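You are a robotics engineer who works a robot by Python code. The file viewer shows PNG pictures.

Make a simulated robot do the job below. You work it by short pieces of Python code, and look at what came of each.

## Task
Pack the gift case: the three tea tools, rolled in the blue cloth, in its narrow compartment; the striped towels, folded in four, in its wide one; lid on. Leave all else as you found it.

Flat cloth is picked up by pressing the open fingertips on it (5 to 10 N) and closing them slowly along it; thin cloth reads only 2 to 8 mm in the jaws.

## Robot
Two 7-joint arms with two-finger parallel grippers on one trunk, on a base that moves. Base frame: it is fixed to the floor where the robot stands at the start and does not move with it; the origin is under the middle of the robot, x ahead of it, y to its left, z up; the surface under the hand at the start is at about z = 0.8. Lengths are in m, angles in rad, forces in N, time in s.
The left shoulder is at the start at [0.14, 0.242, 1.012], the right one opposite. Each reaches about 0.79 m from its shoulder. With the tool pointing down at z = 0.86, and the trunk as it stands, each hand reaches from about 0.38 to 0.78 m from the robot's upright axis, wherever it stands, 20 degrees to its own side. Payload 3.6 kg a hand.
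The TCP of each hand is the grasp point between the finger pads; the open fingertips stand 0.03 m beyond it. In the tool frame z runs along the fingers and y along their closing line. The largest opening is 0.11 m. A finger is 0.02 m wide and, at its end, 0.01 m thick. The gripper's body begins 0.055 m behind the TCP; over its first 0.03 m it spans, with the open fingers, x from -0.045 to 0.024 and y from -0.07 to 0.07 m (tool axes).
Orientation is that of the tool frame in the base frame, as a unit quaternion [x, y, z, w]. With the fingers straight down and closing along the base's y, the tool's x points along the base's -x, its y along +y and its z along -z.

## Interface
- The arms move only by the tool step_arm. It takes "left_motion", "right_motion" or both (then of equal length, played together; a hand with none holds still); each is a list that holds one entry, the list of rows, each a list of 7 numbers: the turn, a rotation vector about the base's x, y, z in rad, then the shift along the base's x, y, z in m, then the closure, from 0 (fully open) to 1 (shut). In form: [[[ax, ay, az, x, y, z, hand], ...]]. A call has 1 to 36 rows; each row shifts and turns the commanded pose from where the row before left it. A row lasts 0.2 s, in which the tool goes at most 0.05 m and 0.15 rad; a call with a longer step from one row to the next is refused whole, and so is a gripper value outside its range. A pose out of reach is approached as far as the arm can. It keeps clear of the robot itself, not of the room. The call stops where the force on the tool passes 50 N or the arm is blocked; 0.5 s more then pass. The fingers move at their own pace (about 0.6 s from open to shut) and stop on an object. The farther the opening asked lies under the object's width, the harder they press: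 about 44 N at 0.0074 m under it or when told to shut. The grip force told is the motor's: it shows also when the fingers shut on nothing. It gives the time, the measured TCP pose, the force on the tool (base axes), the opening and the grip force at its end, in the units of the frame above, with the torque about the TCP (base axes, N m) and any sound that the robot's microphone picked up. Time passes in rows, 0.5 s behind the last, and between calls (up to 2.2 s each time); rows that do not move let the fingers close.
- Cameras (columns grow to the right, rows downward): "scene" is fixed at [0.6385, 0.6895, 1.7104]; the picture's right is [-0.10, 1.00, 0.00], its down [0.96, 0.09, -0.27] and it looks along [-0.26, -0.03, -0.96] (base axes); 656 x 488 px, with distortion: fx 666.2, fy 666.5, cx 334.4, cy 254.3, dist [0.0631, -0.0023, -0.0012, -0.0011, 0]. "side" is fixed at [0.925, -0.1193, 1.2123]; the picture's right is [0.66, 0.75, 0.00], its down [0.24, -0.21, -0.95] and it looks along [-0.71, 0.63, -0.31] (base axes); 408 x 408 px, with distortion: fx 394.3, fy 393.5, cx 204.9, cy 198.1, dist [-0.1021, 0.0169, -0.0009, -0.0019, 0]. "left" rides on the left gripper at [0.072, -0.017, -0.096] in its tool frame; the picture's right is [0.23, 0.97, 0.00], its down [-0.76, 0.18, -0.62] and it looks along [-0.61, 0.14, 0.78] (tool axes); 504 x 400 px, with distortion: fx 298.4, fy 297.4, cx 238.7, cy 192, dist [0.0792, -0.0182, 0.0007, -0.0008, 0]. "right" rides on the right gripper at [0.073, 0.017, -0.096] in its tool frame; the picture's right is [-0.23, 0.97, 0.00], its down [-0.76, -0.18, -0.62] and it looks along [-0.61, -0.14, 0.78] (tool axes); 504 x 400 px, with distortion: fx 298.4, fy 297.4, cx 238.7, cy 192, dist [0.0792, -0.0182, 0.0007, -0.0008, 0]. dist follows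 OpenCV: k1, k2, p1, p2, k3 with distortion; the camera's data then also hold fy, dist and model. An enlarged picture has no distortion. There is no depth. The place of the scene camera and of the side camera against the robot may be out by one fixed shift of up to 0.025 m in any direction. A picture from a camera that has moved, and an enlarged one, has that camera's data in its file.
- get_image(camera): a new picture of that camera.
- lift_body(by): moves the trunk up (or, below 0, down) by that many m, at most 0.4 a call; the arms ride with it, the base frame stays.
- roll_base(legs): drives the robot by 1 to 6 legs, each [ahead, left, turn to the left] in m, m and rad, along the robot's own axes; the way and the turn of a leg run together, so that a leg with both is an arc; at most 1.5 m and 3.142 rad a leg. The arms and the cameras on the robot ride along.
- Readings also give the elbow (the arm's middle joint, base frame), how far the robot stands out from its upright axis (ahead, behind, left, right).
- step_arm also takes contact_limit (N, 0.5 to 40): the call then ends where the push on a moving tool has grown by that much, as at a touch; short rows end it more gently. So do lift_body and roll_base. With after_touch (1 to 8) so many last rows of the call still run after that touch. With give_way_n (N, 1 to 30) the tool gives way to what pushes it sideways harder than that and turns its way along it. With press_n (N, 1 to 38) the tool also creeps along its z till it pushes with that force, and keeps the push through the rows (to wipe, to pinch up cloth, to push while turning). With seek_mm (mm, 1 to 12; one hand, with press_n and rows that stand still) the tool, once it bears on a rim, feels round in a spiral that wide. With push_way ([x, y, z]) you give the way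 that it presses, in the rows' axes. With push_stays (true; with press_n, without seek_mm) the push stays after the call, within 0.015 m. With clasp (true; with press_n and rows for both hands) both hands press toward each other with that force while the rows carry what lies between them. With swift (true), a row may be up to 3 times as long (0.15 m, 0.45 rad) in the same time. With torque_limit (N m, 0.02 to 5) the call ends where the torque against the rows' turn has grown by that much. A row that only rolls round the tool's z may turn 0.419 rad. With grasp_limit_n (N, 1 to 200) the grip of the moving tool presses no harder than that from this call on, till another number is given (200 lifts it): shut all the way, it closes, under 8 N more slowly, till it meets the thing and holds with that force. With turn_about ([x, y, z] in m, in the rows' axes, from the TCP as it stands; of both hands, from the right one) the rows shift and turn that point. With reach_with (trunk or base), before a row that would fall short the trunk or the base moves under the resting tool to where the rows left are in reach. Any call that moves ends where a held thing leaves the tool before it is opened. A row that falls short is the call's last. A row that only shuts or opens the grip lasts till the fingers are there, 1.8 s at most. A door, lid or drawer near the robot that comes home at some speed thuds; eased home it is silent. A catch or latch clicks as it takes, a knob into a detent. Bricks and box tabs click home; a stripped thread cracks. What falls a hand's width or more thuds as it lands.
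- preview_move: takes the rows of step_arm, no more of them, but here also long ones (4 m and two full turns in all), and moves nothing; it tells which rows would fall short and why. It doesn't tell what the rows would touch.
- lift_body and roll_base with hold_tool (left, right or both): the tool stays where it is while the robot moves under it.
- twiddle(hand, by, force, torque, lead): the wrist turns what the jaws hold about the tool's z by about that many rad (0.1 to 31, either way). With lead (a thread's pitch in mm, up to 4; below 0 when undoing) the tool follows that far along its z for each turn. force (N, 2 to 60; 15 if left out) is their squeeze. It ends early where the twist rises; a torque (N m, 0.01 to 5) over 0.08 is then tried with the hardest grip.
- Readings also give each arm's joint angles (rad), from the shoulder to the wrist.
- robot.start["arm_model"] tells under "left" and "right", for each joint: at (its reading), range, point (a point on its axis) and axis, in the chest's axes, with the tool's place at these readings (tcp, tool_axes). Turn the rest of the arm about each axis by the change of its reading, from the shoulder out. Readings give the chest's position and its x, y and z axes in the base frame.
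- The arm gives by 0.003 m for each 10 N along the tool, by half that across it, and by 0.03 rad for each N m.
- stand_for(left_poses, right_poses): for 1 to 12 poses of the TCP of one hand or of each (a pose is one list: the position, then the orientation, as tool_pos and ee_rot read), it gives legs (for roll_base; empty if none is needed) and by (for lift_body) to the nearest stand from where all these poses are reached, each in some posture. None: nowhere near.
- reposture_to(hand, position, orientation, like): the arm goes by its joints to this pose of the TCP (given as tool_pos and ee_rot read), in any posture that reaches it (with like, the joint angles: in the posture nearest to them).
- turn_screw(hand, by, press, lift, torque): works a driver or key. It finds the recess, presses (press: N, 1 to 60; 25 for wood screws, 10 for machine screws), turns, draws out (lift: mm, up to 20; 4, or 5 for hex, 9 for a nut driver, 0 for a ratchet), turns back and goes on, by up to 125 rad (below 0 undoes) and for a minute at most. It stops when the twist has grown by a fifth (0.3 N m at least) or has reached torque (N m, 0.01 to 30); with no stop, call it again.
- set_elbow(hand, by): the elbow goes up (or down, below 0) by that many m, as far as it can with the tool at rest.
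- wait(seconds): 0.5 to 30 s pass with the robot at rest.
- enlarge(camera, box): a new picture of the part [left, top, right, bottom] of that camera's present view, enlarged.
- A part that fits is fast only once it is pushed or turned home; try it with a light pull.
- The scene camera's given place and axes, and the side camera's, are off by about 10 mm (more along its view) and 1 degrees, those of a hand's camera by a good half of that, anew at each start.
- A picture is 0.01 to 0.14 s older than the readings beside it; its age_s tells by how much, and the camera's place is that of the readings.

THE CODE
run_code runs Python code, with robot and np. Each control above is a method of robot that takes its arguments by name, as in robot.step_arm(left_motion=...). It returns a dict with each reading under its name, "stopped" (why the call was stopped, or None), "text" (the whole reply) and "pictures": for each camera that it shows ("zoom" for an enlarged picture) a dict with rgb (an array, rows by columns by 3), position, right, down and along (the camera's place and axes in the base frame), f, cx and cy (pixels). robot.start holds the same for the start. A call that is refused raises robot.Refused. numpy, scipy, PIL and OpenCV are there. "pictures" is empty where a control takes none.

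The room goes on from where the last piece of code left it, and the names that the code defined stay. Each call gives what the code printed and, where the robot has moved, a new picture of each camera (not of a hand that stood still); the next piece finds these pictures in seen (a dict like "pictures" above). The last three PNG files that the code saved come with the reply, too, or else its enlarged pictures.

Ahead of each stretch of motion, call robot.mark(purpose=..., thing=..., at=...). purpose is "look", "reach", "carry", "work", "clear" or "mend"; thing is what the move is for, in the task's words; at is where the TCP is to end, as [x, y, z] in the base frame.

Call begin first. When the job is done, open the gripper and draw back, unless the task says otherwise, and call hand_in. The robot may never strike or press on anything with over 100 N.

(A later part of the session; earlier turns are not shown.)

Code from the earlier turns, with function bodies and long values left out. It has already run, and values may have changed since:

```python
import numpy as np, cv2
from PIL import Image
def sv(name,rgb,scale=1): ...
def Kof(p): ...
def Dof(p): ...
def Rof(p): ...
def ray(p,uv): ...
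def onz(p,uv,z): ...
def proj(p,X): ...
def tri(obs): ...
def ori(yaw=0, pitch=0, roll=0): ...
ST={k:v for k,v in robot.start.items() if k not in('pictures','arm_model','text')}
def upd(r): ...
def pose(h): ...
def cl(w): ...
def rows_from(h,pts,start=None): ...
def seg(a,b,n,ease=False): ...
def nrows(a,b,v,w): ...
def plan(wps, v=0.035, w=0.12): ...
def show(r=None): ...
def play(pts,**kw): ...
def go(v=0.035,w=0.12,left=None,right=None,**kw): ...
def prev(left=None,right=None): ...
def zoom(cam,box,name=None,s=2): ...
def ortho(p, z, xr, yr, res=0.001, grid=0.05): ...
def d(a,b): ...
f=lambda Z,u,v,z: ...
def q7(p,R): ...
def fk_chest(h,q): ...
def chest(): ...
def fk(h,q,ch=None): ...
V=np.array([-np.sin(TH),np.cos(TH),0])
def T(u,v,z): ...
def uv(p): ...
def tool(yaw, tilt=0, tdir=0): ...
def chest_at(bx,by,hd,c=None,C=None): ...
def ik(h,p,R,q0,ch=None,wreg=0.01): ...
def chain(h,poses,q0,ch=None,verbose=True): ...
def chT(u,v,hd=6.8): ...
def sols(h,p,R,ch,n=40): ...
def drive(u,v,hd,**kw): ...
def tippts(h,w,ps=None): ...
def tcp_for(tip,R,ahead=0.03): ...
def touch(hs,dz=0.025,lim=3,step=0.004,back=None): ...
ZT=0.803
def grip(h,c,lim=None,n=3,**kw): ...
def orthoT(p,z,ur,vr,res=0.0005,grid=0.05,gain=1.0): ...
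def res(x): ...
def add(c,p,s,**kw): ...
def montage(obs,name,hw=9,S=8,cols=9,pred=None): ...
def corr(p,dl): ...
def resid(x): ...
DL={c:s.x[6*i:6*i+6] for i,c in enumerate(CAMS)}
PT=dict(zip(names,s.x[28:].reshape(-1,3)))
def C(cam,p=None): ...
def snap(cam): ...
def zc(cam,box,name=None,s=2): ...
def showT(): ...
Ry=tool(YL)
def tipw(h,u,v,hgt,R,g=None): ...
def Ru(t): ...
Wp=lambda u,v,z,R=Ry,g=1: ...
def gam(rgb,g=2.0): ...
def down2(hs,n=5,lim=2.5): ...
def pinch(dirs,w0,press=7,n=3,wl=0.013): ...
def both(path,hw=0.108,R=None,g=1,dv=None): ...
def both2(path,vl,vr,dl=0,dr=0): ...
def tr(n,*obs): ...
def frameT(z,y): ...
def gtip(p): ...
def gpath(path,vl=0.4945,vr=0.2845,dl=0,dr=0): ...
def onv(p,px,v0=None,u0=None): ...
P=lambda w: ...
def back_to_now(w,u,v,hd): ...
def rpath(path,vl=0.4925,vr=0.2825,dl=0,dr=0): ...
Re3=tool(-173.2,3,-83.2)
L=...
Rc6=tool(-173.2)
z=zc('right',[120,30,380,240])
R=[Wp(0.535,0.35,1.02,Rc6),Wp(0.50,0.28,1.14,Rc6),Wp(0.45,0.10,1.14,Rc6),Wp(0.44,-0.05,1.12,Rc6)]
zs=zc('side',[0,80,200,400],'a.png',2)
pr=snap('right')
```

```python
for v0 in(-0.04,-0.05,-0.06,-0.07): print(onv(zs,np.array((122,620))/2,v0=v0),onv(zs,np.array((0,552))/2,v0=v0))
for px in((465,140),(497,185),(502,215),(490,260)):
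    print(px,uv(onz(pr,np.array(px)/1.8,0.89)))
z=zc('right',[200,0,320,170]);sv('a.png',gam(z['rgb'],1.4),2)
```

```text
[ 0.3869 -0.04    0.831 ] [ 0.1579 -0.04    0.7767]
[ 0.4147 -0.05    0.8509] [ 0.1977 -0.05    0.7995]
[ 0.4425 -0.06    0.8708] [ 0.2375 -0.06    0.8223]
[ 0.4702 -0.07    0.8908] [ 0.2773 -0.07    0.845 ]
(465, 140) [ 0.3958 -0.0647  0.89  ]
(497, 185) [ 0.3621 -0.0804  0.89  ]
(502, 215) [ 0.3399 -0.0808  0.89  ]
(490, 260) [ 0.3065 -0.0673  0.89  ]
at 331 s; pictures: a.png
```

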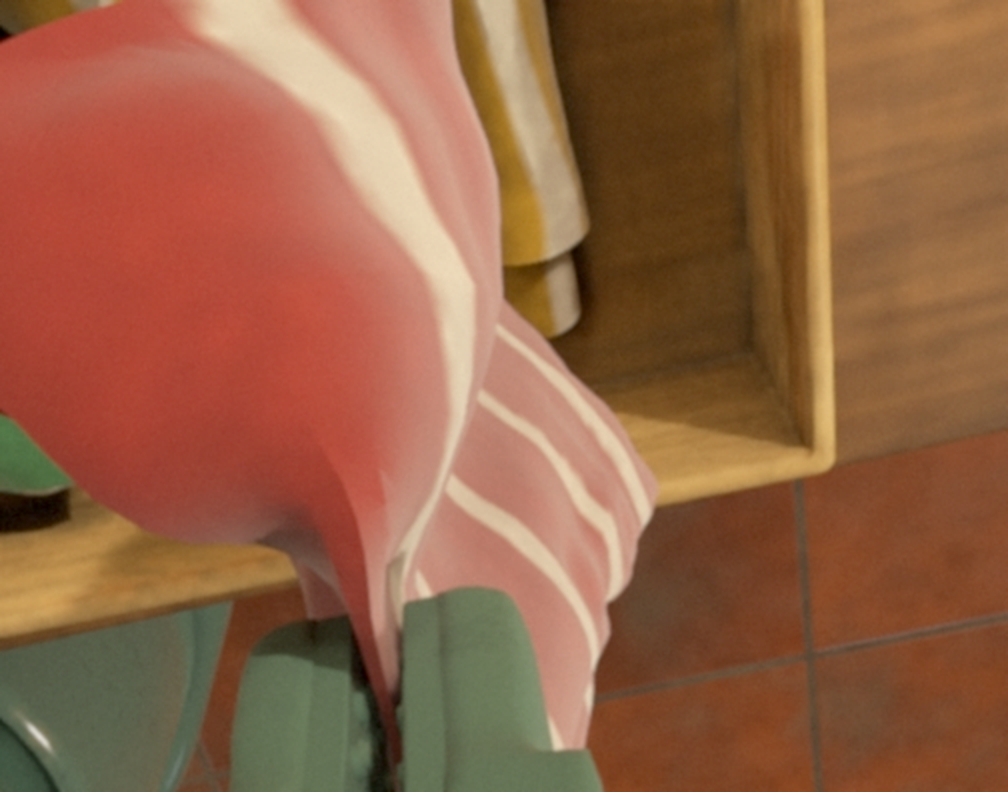

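```python
Rc7=tool(-173.2-3)
R=[Wp(0.470,-0.064,1.105,Rc7),Wp(0.472,-0.066,1.062,Rc7),Wp(0.469,-0.043,1.037,Rc7),Wp(0.452,0.055,0.936,Rc6),Wp(0.442,0.122,0.872,Rc6)]
prev(right=R)
robot.mark(purpose='work',thing='red striped towel',at=list(map(float,R[-1][0])))
go(v=[0.015,0.015,0.015,0.02,0.018],right=R)
showT()
zs=zc('side',[0,210,220,400],'a.png',2)
pr=snap('right');sv('b.png',orthoT(pr,0.838,(0.33,0.55),(-0.12,0.20),0.0004,0.02,1.5))
```

```text
every row is in reach
>> right joints allow a turn about the tool's z of: [2.443, -3.84]
left uvz [0.5204 0.7502 0.9681] tip [0.5205 0.7502 0.9381] F [-0.7, -0.2, -0.6] w 0.0285 gf 0.1 elb [0.1709, 0.9419, 1.143] q [1.714, 1.244, -1.48, 1.951, 2.227, -1.981, -0.215]
right uvz [0.4413 0.1225 0.9024] tip [0.4413 0.1226 0.8724] F [-0.2, 0.5, -0.4] w 0.0031 gf 44.4 elb [0.3229, -0.088, 1.1671] q [1.967, 1.127, -2.019, 2.321, -2.143, 1.574, 0.724]
t 336.3 stopped None
at 337 s; pictures: scene, right, side, a.png, b.png
```

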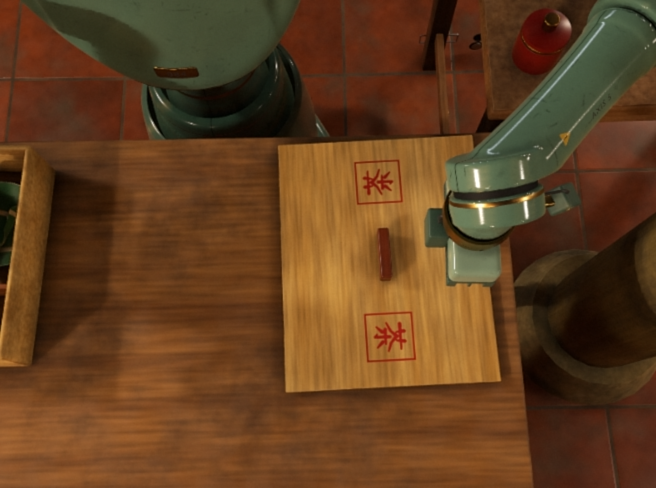

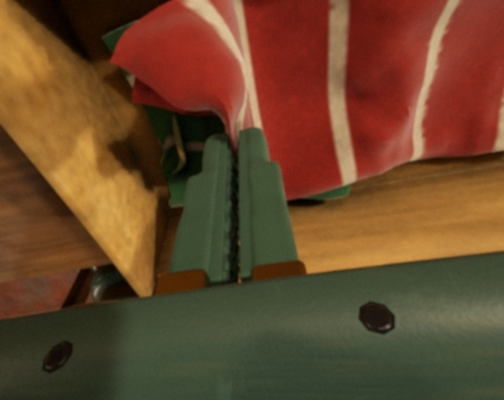

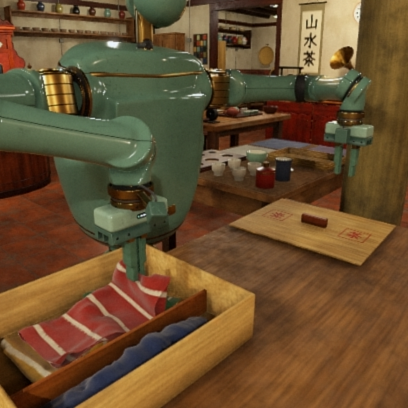

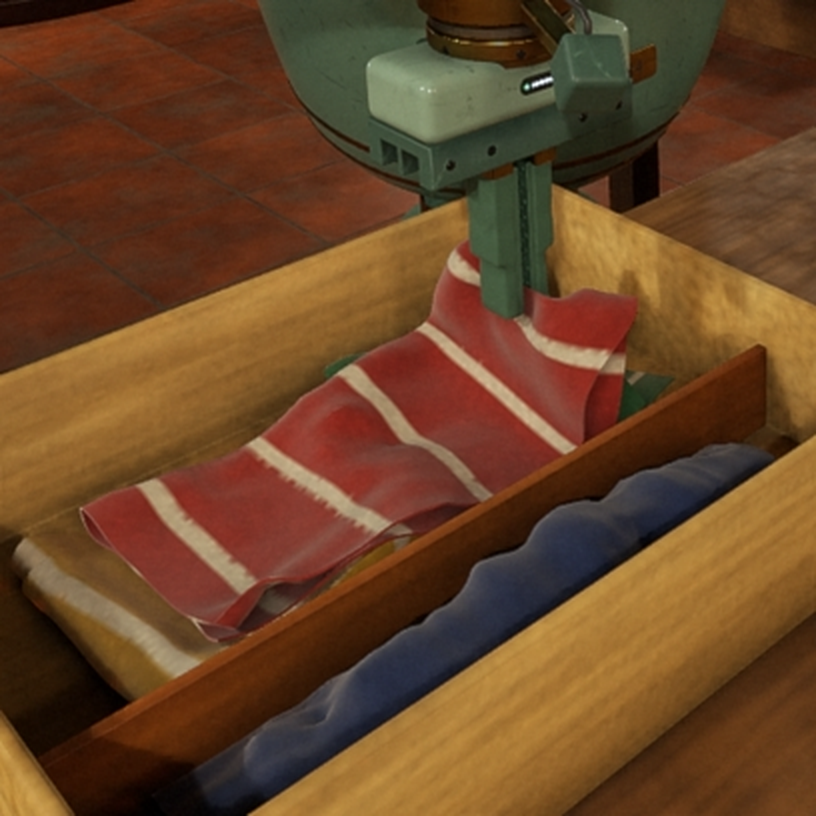

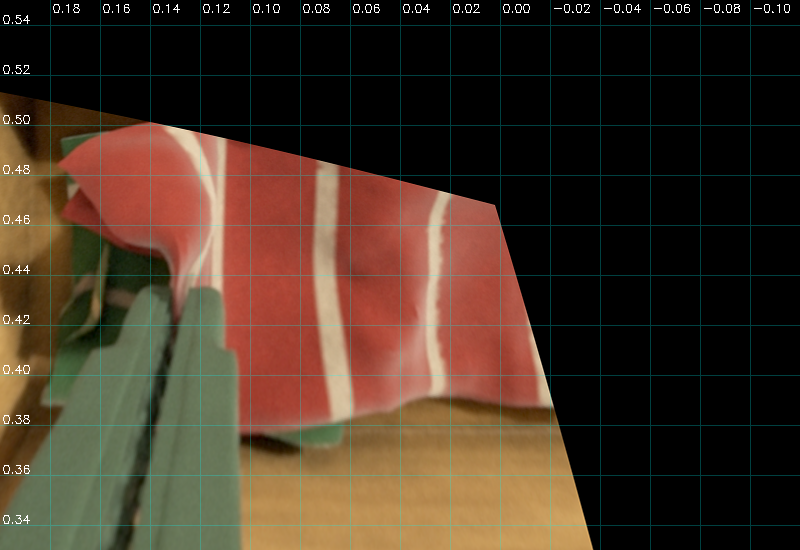

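```python
for n,px in(('fold corner',(82,511)),('mid',(150,575)),('open corner low',(215,641)),('s1 fold',(145,485)),('s1 open',(245,588)),('s2 fold',(255,442)),('s3 fold',(348,370)),('s4 fold',(425,326)),('s3 open',(485,497))):
    print(n,[uv(onz(zs,np.array(px)/2,z))[:2].round(3).tolist() for z in(0.825,0.835,0.845)])
tr('s3 fold',(zs,(348,370),2),(pr,(349,184),1))
tr('s2 fold',(zs,(255,442),2),(pr,(417,159),1))
tr('s1 fold',(zs,(145,485),2),(pr,(501,150),1))
```

```text
fold corner [[0.373, -0.061], [0.387, -0.065], [0.401, -0.07]]
mid [[0.432, -0.059], [0.445, -0.063], [0.458, -0.068]]
open corner low [[0.485, -0.059], [0.496, -0.063], [0.507, -0.068]]
s1 fold [[0.376, -0.035], [0.39, -0.04], [0.404, -0.045]]
s1 open [[0.467, -0.037], [0.479, -0.042], [0.49, -0.047]]
s2 fold [[0.382, 0.013], [0.396, 0.007], [0.41, 0.001]]
s3 fold [[0.361, 0.074], [0.375, 0.067], [0.39, 0.059]]
s4 fold [[0.354, 0.125], [0.369, 0.115], [0.383, 0.106]]
s3 open [[0.491, 0.061], [0.502, 0.053], [0.513, 0.046]]
s3 fold [0.3819 0.0633 0.839 ] [0.0005 0.0005]
s2 fold [0.3786 0.0153 0.8218] [0.0007 0.0007]
s1 fold [ 0.3741 -0.0337  0.8226] [0.0011 0.0011]
at 337 s; pictures: none, as the robot has not moved
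```

```python
R=[Wp(0.441,0.10,0.90,Rc6),Wp(0.439,0.055,0.925,Rc6),Wp(0.437,0.012,0.905,Rc6),Wp(0.436,-0.016,0.872,Rc6),Wp(0.436,-0.026,0.842,Rc6)]
robot.mark(purpose='work',thing='red striped towel',at=list(map(float,R[-1][0])))
go(v=0.018,right=R)
showT()
zs=zc('side',[0,240,180,400],'a.png',2)
pr=snap('right');sv('b.png',orthoT(pr,0.832,(0.33,0.55),(-0.12,0.12),0.0003,0.02,1.5))
```

```text
>> right joints allow a turn about the tool's z of: [2.793, -3.142]
left uvz [0.5202 0.75   0.9683] tip [0.5202 0.75   0.9383] F [-0.6, 0.0, -0.7] w 0.0285 gf 0.1 elb [0.1709, 0.9419, 1.143] q [1.714, 1.244, -1.48, 1.951, 2.227, -1.981, -0.215]
right uvz [ 0.4363 -0.0264  0.8721] tip [ 0.4363 -0.0264  0.8421] F [-0.5, 0.6, -0.5] w 0.0031 gf 44.0 elb [0.2131, -0.1409, 1.1401] q [1.976, 1.527, -2.093, 2.136, -2.19, 1.564, 0.164]
t 339.7 stopped None
at 340 s; pictures: scene, right, side, a.png, b.png
```

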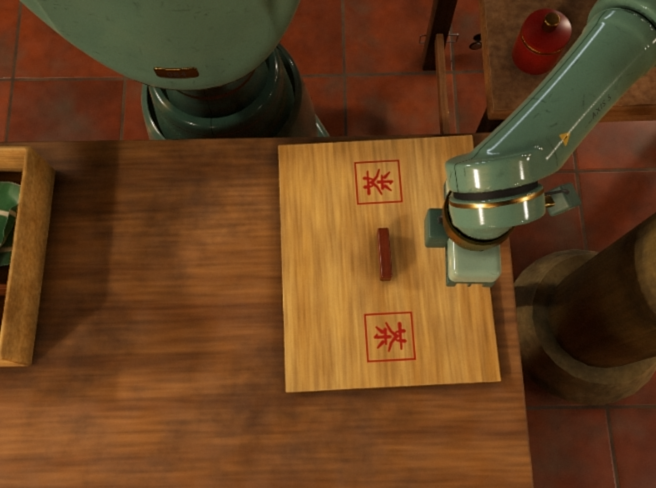

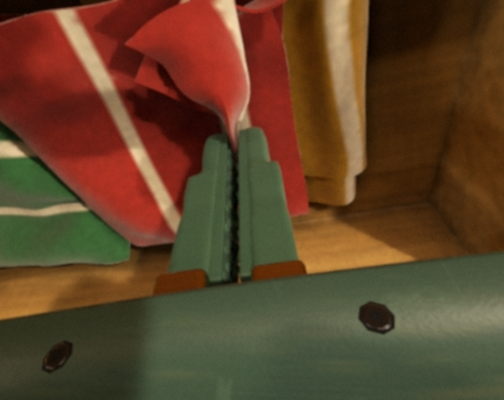

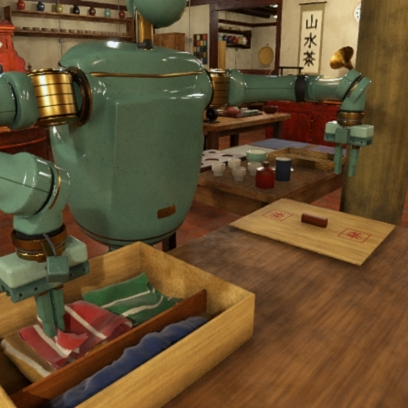

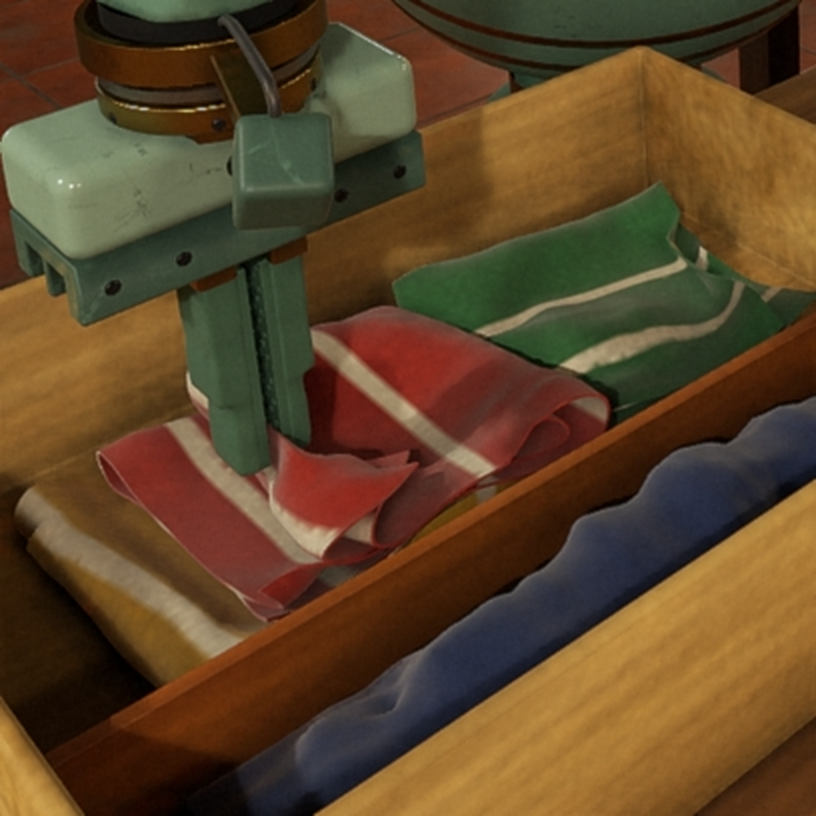

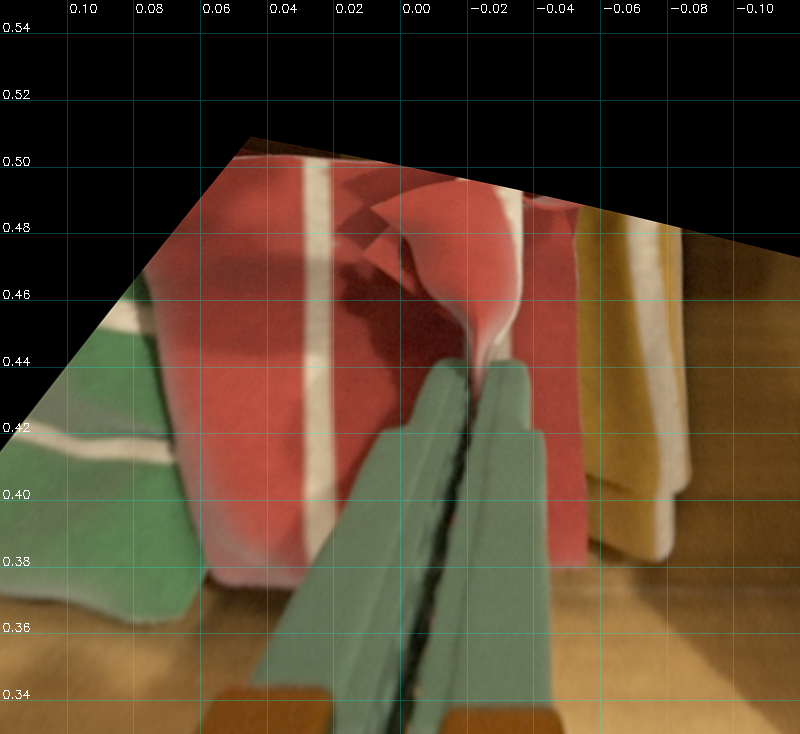

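```python
c=cl(0.024)
R=[Wp(0.436,-0.028,0.841,Rc6,c),Wp(0.437,-0.031,0.840,Rc6,c),Wp(0.445,-0.072,0.840,Rc6,c),Wp(0.447,-0.078,0.87,Rc6,c),Wp(0.46,-0.04,0.94,Rc6,c)]
robot.mark(purpose='clear',thing='red striped towel',at=list(map(float,R[-1][0])))
go(v=[0.002,0.0015,0.01,0.02,0.03],right=R)
showT()
zs=zc('side',[0,240,180,400],'a.png',2)
pr=snap('right');sv('b.png',orthoT(pr,0.835,(0.33,0.55),(-0.12,0.12),0.0003,0.02,1.5))
```

```text
>> right joints allow a turn about the tool's z of: [2.967, -2.793]
left uvz [0.5202 0.7498 0.9683] tip [0.5203 0.7498 0.9383] F [-0.8, 0.0, -0.8] w 0.0285 gf 0.0 elb [0.1709, 0.9419, 1.143] q [1.714, 1.244, -1.48, 1.951, 2.227, -1.981, -0.215]
right uvz [ 0.46   -0.0398  0.9693] tip [ 0.4601 -0.0397  0.9393] F [-0.5, 0.2, -0.1] w 0.0238 gf 0.0 elb [0.2161, -0.14, 1.152] q [2.072, 1.518, -1.852, 2.066, -2.169, 1.939, -0.086]
t 343.3 stopped None
at 343 s; pictures: scene, right, side, a.png, b.png
```

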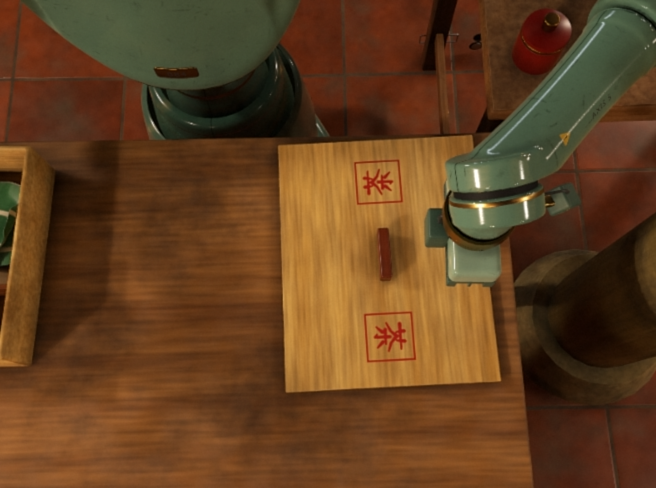

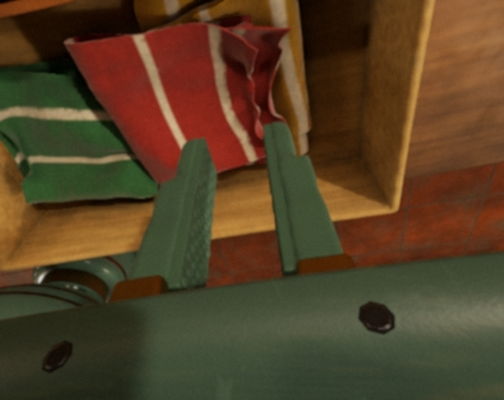

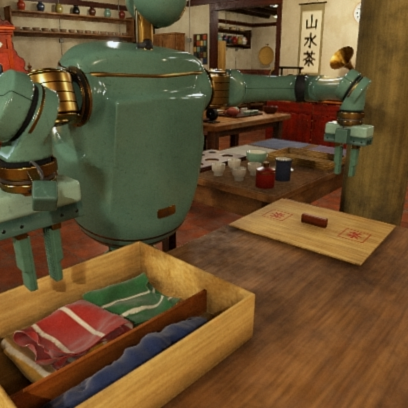

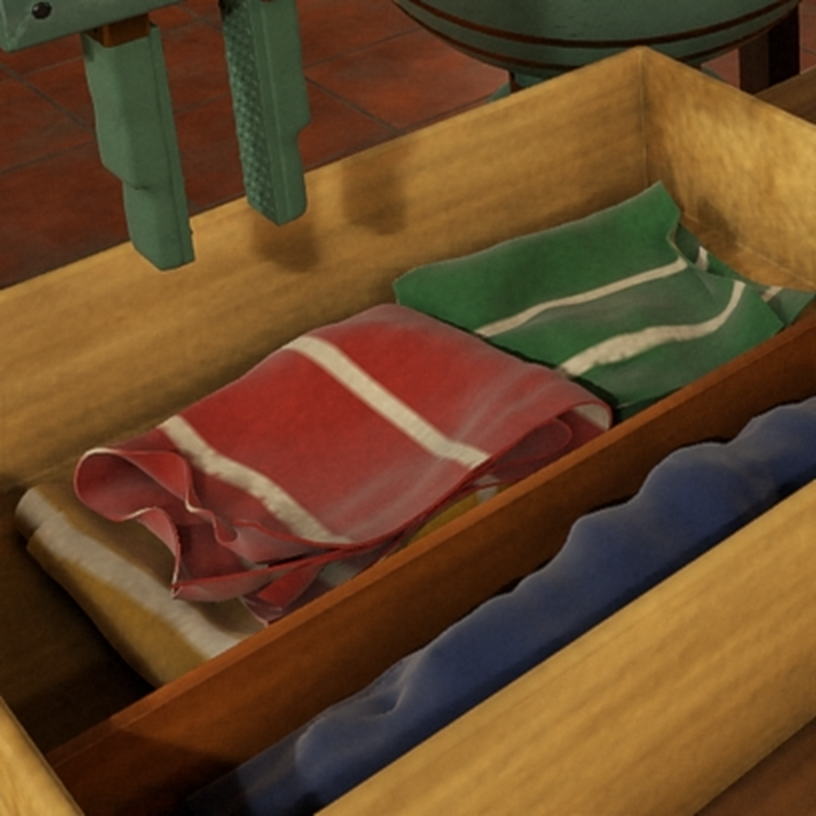

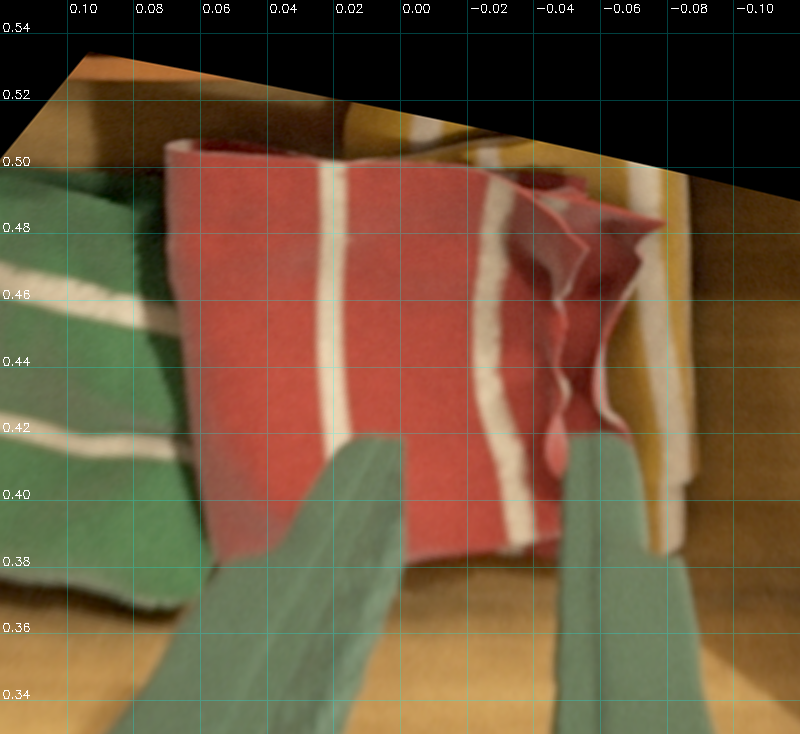

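```python
print({k:np.round(uv(v),4).tolist() for k,v in PT.items()})
zA=zc('scene',[335,215,435,295],'a.png',1.5)
zB=zc('side',[285,195,345,245],'b.png',2)
zC=zc('left',[120,90,260,190],'c.png',2)
print(zA['rgb'].shape,zB['rgb'].shape,zC['rgb'].shape)
print(DL)
```

```text
{'bB': [0.332, 0.5137, 0.8034], 'bC': [0.6349, 0.2477, 0.8083], 'bD': [0.6333, 0.5096, 0.8047], 'cFL': [0.6222, 0.2052, 0.8819], 'cFR': [0.6196, -0.1424, 0.8819], 'cNL': [0.3412, 0.2049, 0.8819], 'cNR': [0.3402, -0.1414, 0.8819], 'lA': [0.313, 0.5281, 0.8121], 'lB': [0.2991, 0.8073, 0.8127], 'lC': [0.662, 0.5449, 0.8125], 'lD': [0.6494, 0.8247, 0.8129], 'rA': [0.6732, 0.5876, 0.805], 'rB': [0.6726, 0.8489, 0.805], 's1': [0.3405, 0.6379, 0.8131], 's2': [0.3374, 0.7012, 0.8129], 's3': [0.3992, 0.7038, 0.8131], 's4': [0.4025, 0.6412, 0.8131], 's5': [0.5601, 0.6486, 0.8128], 's6': [0.5574, 0.7118, 0.8128], 's7': [0.6204, 0.7144, 0.8129], 's8': [0.6235, 0.6512, 0.8126], 'scL': [0.6756, -0.1516, 0.817], 'scR': [0.6764, -0.1842, 0.8168], 'seL': [0.835, -0.1519, 0.8172], 'seR': [0.836, -0.1792, 0.8167], 'yA': [0.6784, 0.3052, 0.8071], 'yB': [0.6765, 0.5669, 0.804]}
(489, 656, 3) (408, 408, 3) (396, 504, 3)
{'scene': array([ 0.0051,  0.0069,  0.0076, -0.0013, -0.0117, -0.0173]), 'side': array([ 0.007 ,  0.005 , -0.0084, -0.0038, -0.01  , -0.0079]), 'left': array([-0.0094, -0.0013,  0.0076, -0.0153,  0.0169, -0.0013]), 'right': array([-0.0018, -0.0003,  0.0057, -0.0004,  0.0119, -0.004 ])}
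at 343 s; pictures: a.png, b.png, c.png
```

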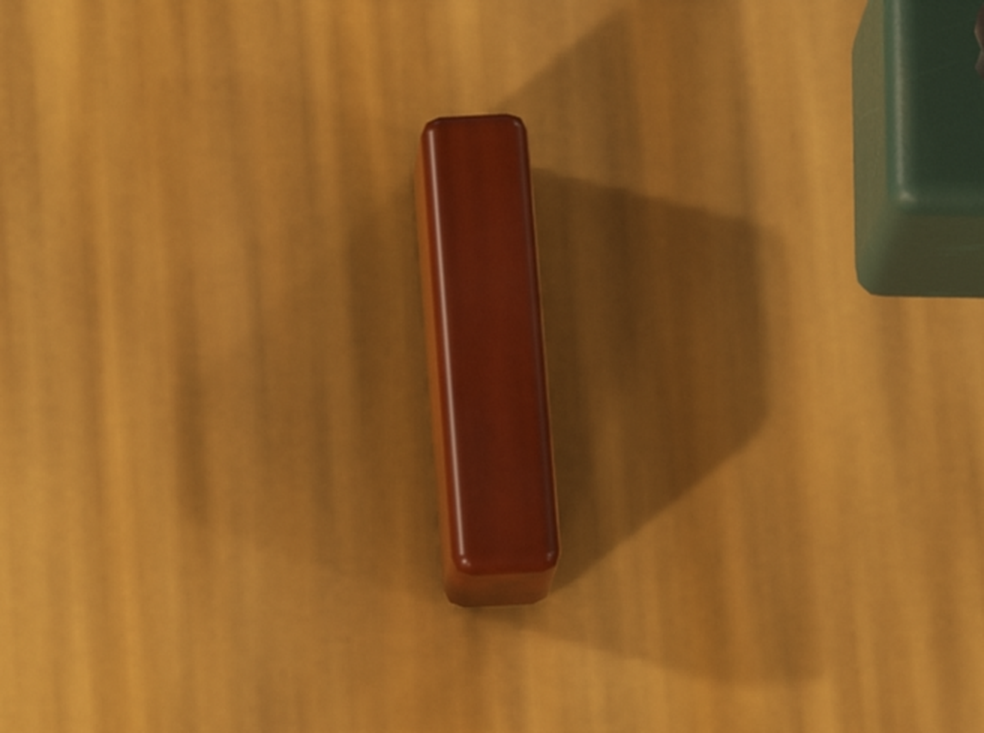

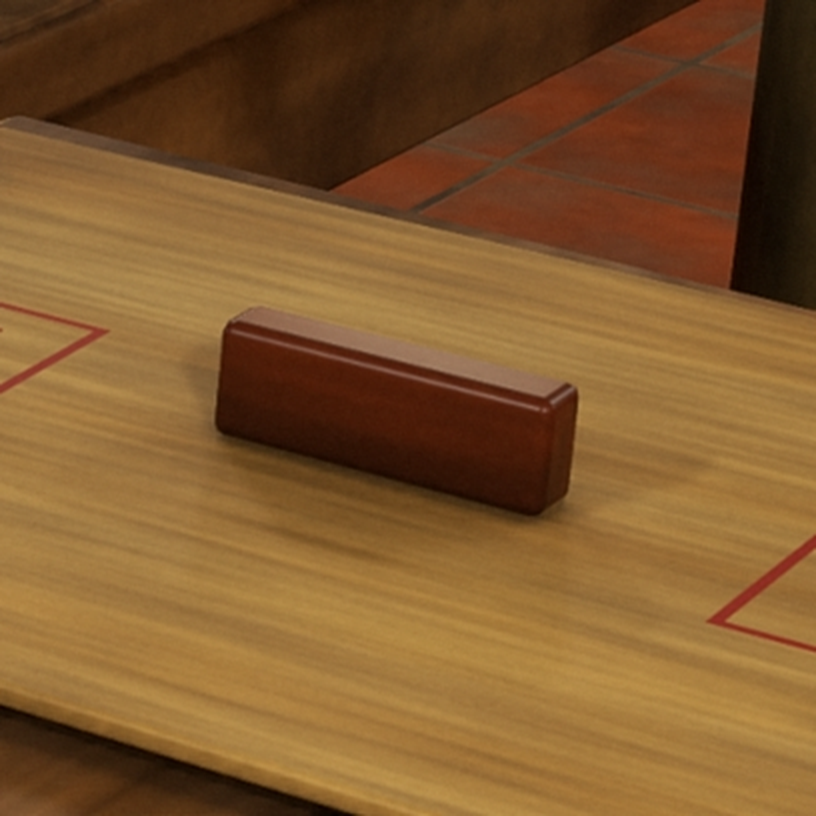

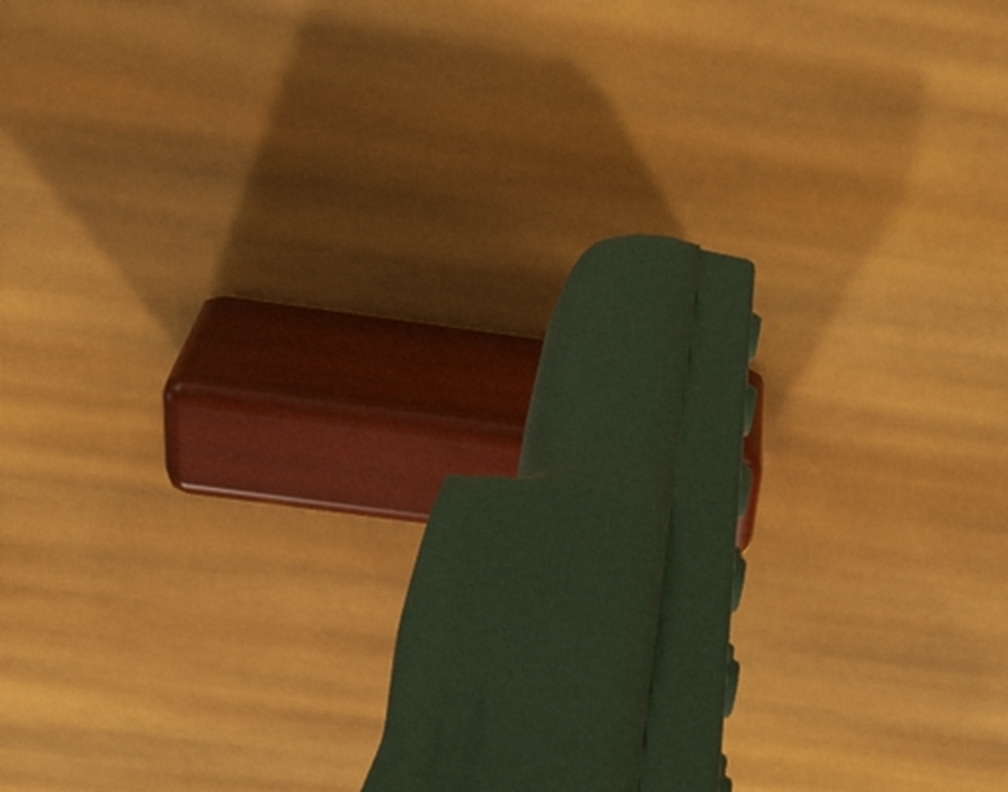

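```python
h1=tr('near-right top',(zA,(427,120),1.5),(zB,(227,322),2),(zC,(178,487),2))
h2=tr('far-right top',(zA,(457,570),1.5),(zB,(552,404),2))
h3=tr('far-left top',(zA,(557,562),1.5),(zB,(575,386),2))
h4=tr('near-left top',(zA,(521,116),1.5),(zB,(255,308),2),(zC,(170,390),2))
hc=(h1+h2+h3+h4)/4;print('handle centre',uv(hc))
lc=(PT['lA']+PT['lB']+PT['lC']+PT['lD'])/4;print('lid centre',uv(lc))
d=(uv(PT['lC'])-uv(PT['lA']))+(uv(PT['lD'])-uv(PT['lB']));d2=(uv(PT['lB'])-uv(PT['lA']))+(uv(PT['lD'])-uv(PT['lC']))
print(np.degrees(np.arctan2(d[1],d[0])),np.degrees(np.arctan2(d2[1],d2[0]))-90,np.linalg.norm(d)/2,np.linalg.norm(d2)/2)
def overlay(p,pts,name,s=2,g=1.3):
    im=Image.fromarray(np.asarray(gam(p['rgb'],g)).astype(np.uint8));im=im.resize((im.width*s,im.height*s),Image.LANCZOS);a=np.array(im)
    for X in pts:
        q=proj(p,X)*s+(s-1)/2
        if abs(q).max()<5000: cv2.drawMarker(a,(int(round(q[0])),int(round(q[1]))),(0,255,255),cv2.MARKER_CROSS,14,1)
    Image.fromarray(a).save(name)
cs=[PT[k] for k in('cFL','cFR','cNL','cNR')]
overlay(snap('right'),cs,'a.png');overlay(zc('side',[100,210,280,390]),cs,'b.png');overlay(zc('scene',[0,130,200,380]),cs,'c.png')
```

```text
near-right top [0.4498 0.6669 0.8393] [0.0023 0.0016 0.0034]
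far-right top [0.5158 0.671  0.8385] [0.0002 0.0002]
far-left top [0.5141 0.6854 0.8374] [0.0002 0.0002]
near-left top [0.4487 0.6802 0.8388] [0.0023 0.0016 0.003 ]
handle centre [0.4821 0.6759 0.8385]
lid centre [0.4809 0.6763 0.8126]
2.8060067542710314 2.7076450014467497 0.3500175133000132 0.2798339498169448
at 343 s; pictures: a.png, b.png, c.png
```

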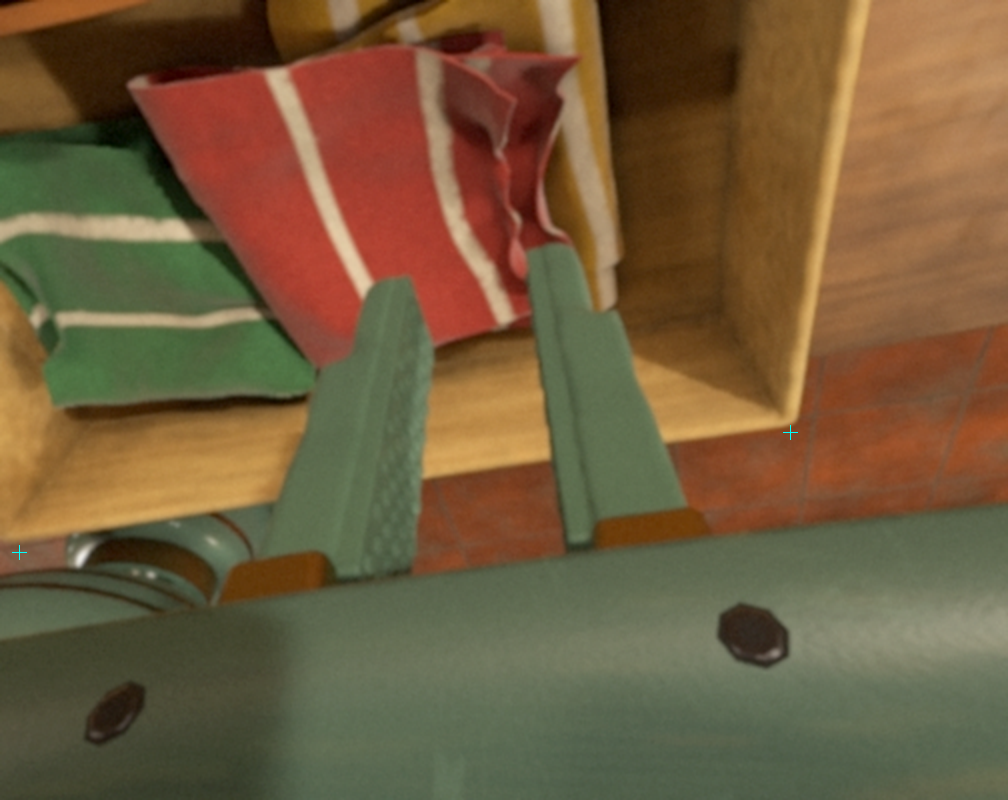

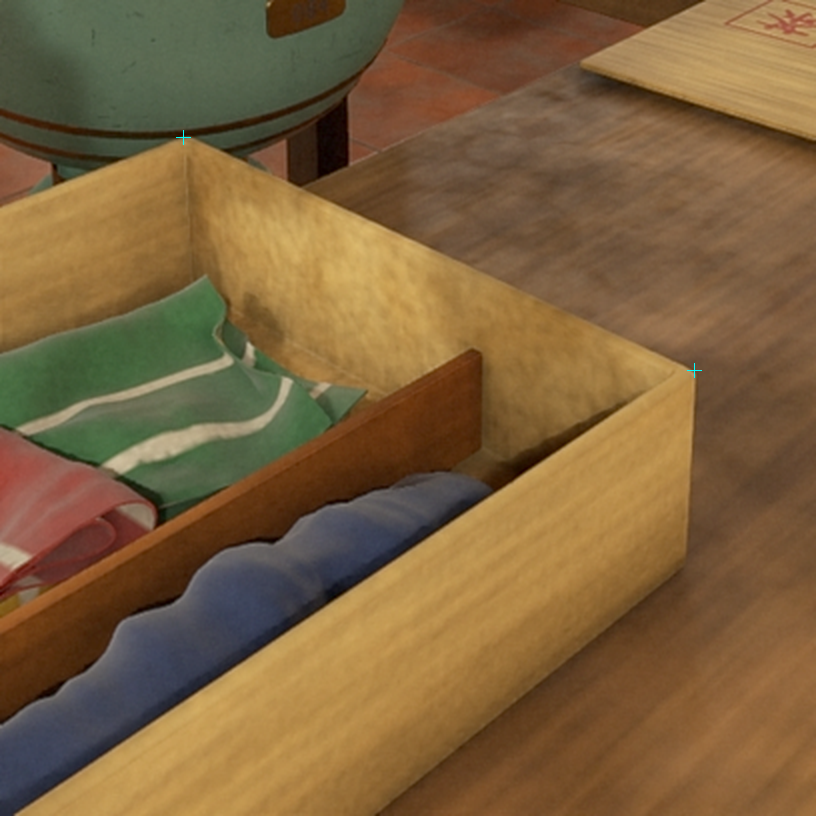

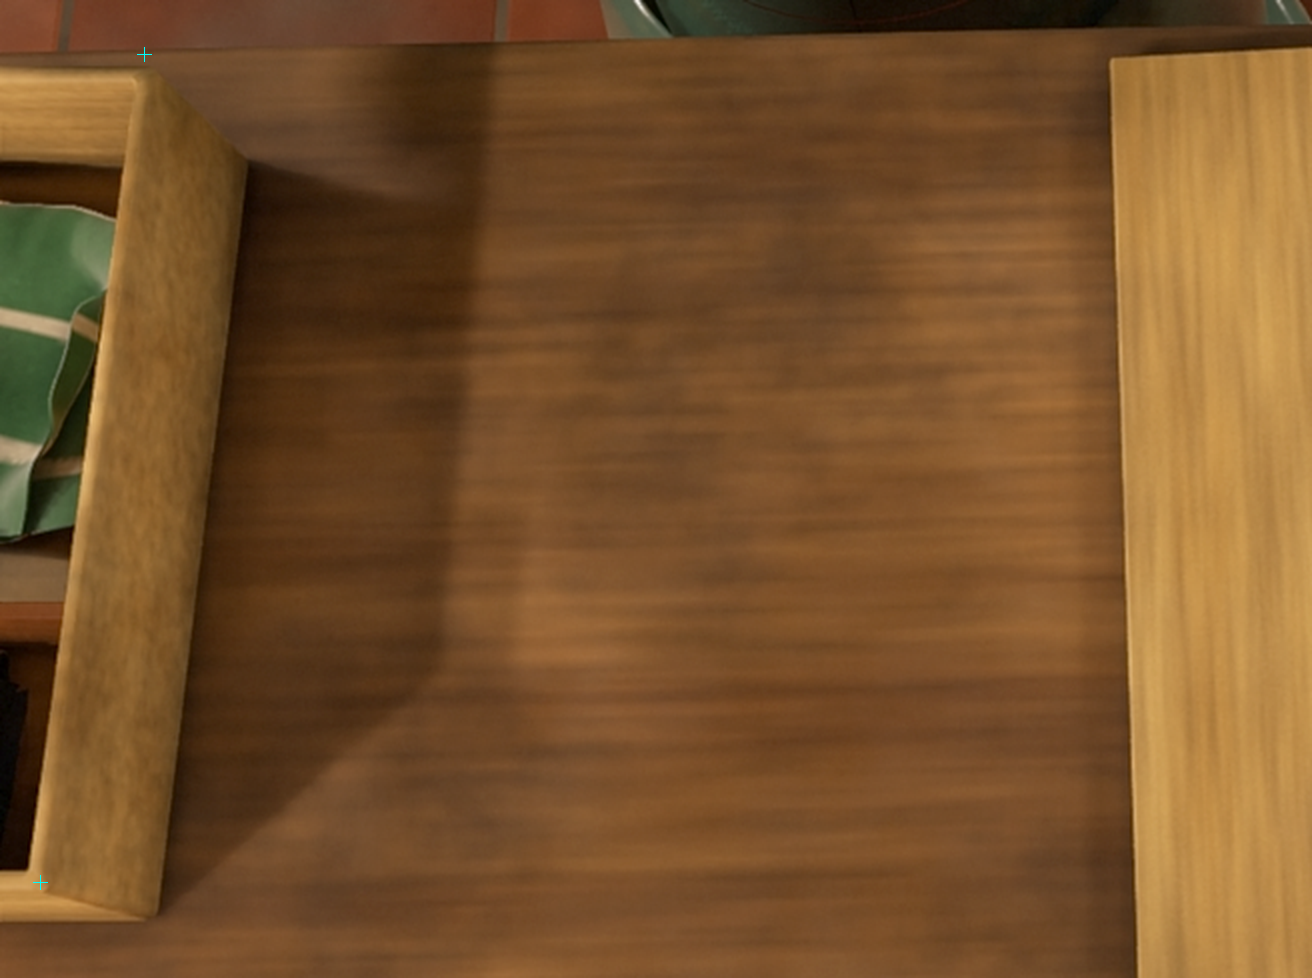

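```python
s1=zc('scene',[0,125,80,185]);s2=zc('scene',[0,325,80,385])
sv('a.png',np.hstack([gam(s1['rgb'],1.4),gam(s2['rgb'],1.4)]),1.3)
d1=zc('side',[115,215,165,265]);d2=zc('side',[225,280,285,340])
sv('b.png',np.hstack([gam(d1['rgb'],1.4),gam(d2['rgb'],1.4)]),2)
r1=zc('right',[0,235,80,299]);r2=zc('right',[355,175,435,239])
sv('c.png',np.hstack([gam(r1['rgb'],1.4),gam(r2['rgb'],1.4)]),1.6)
print(s1['rgb'].shape,d1['rgb'].shape,r1['rgb'].shape)
```

```text
(489, 656, 3) (408, 408, 3) (396, 504, 3)
at 343 s; pictures: a.png, b.png, c.png
```

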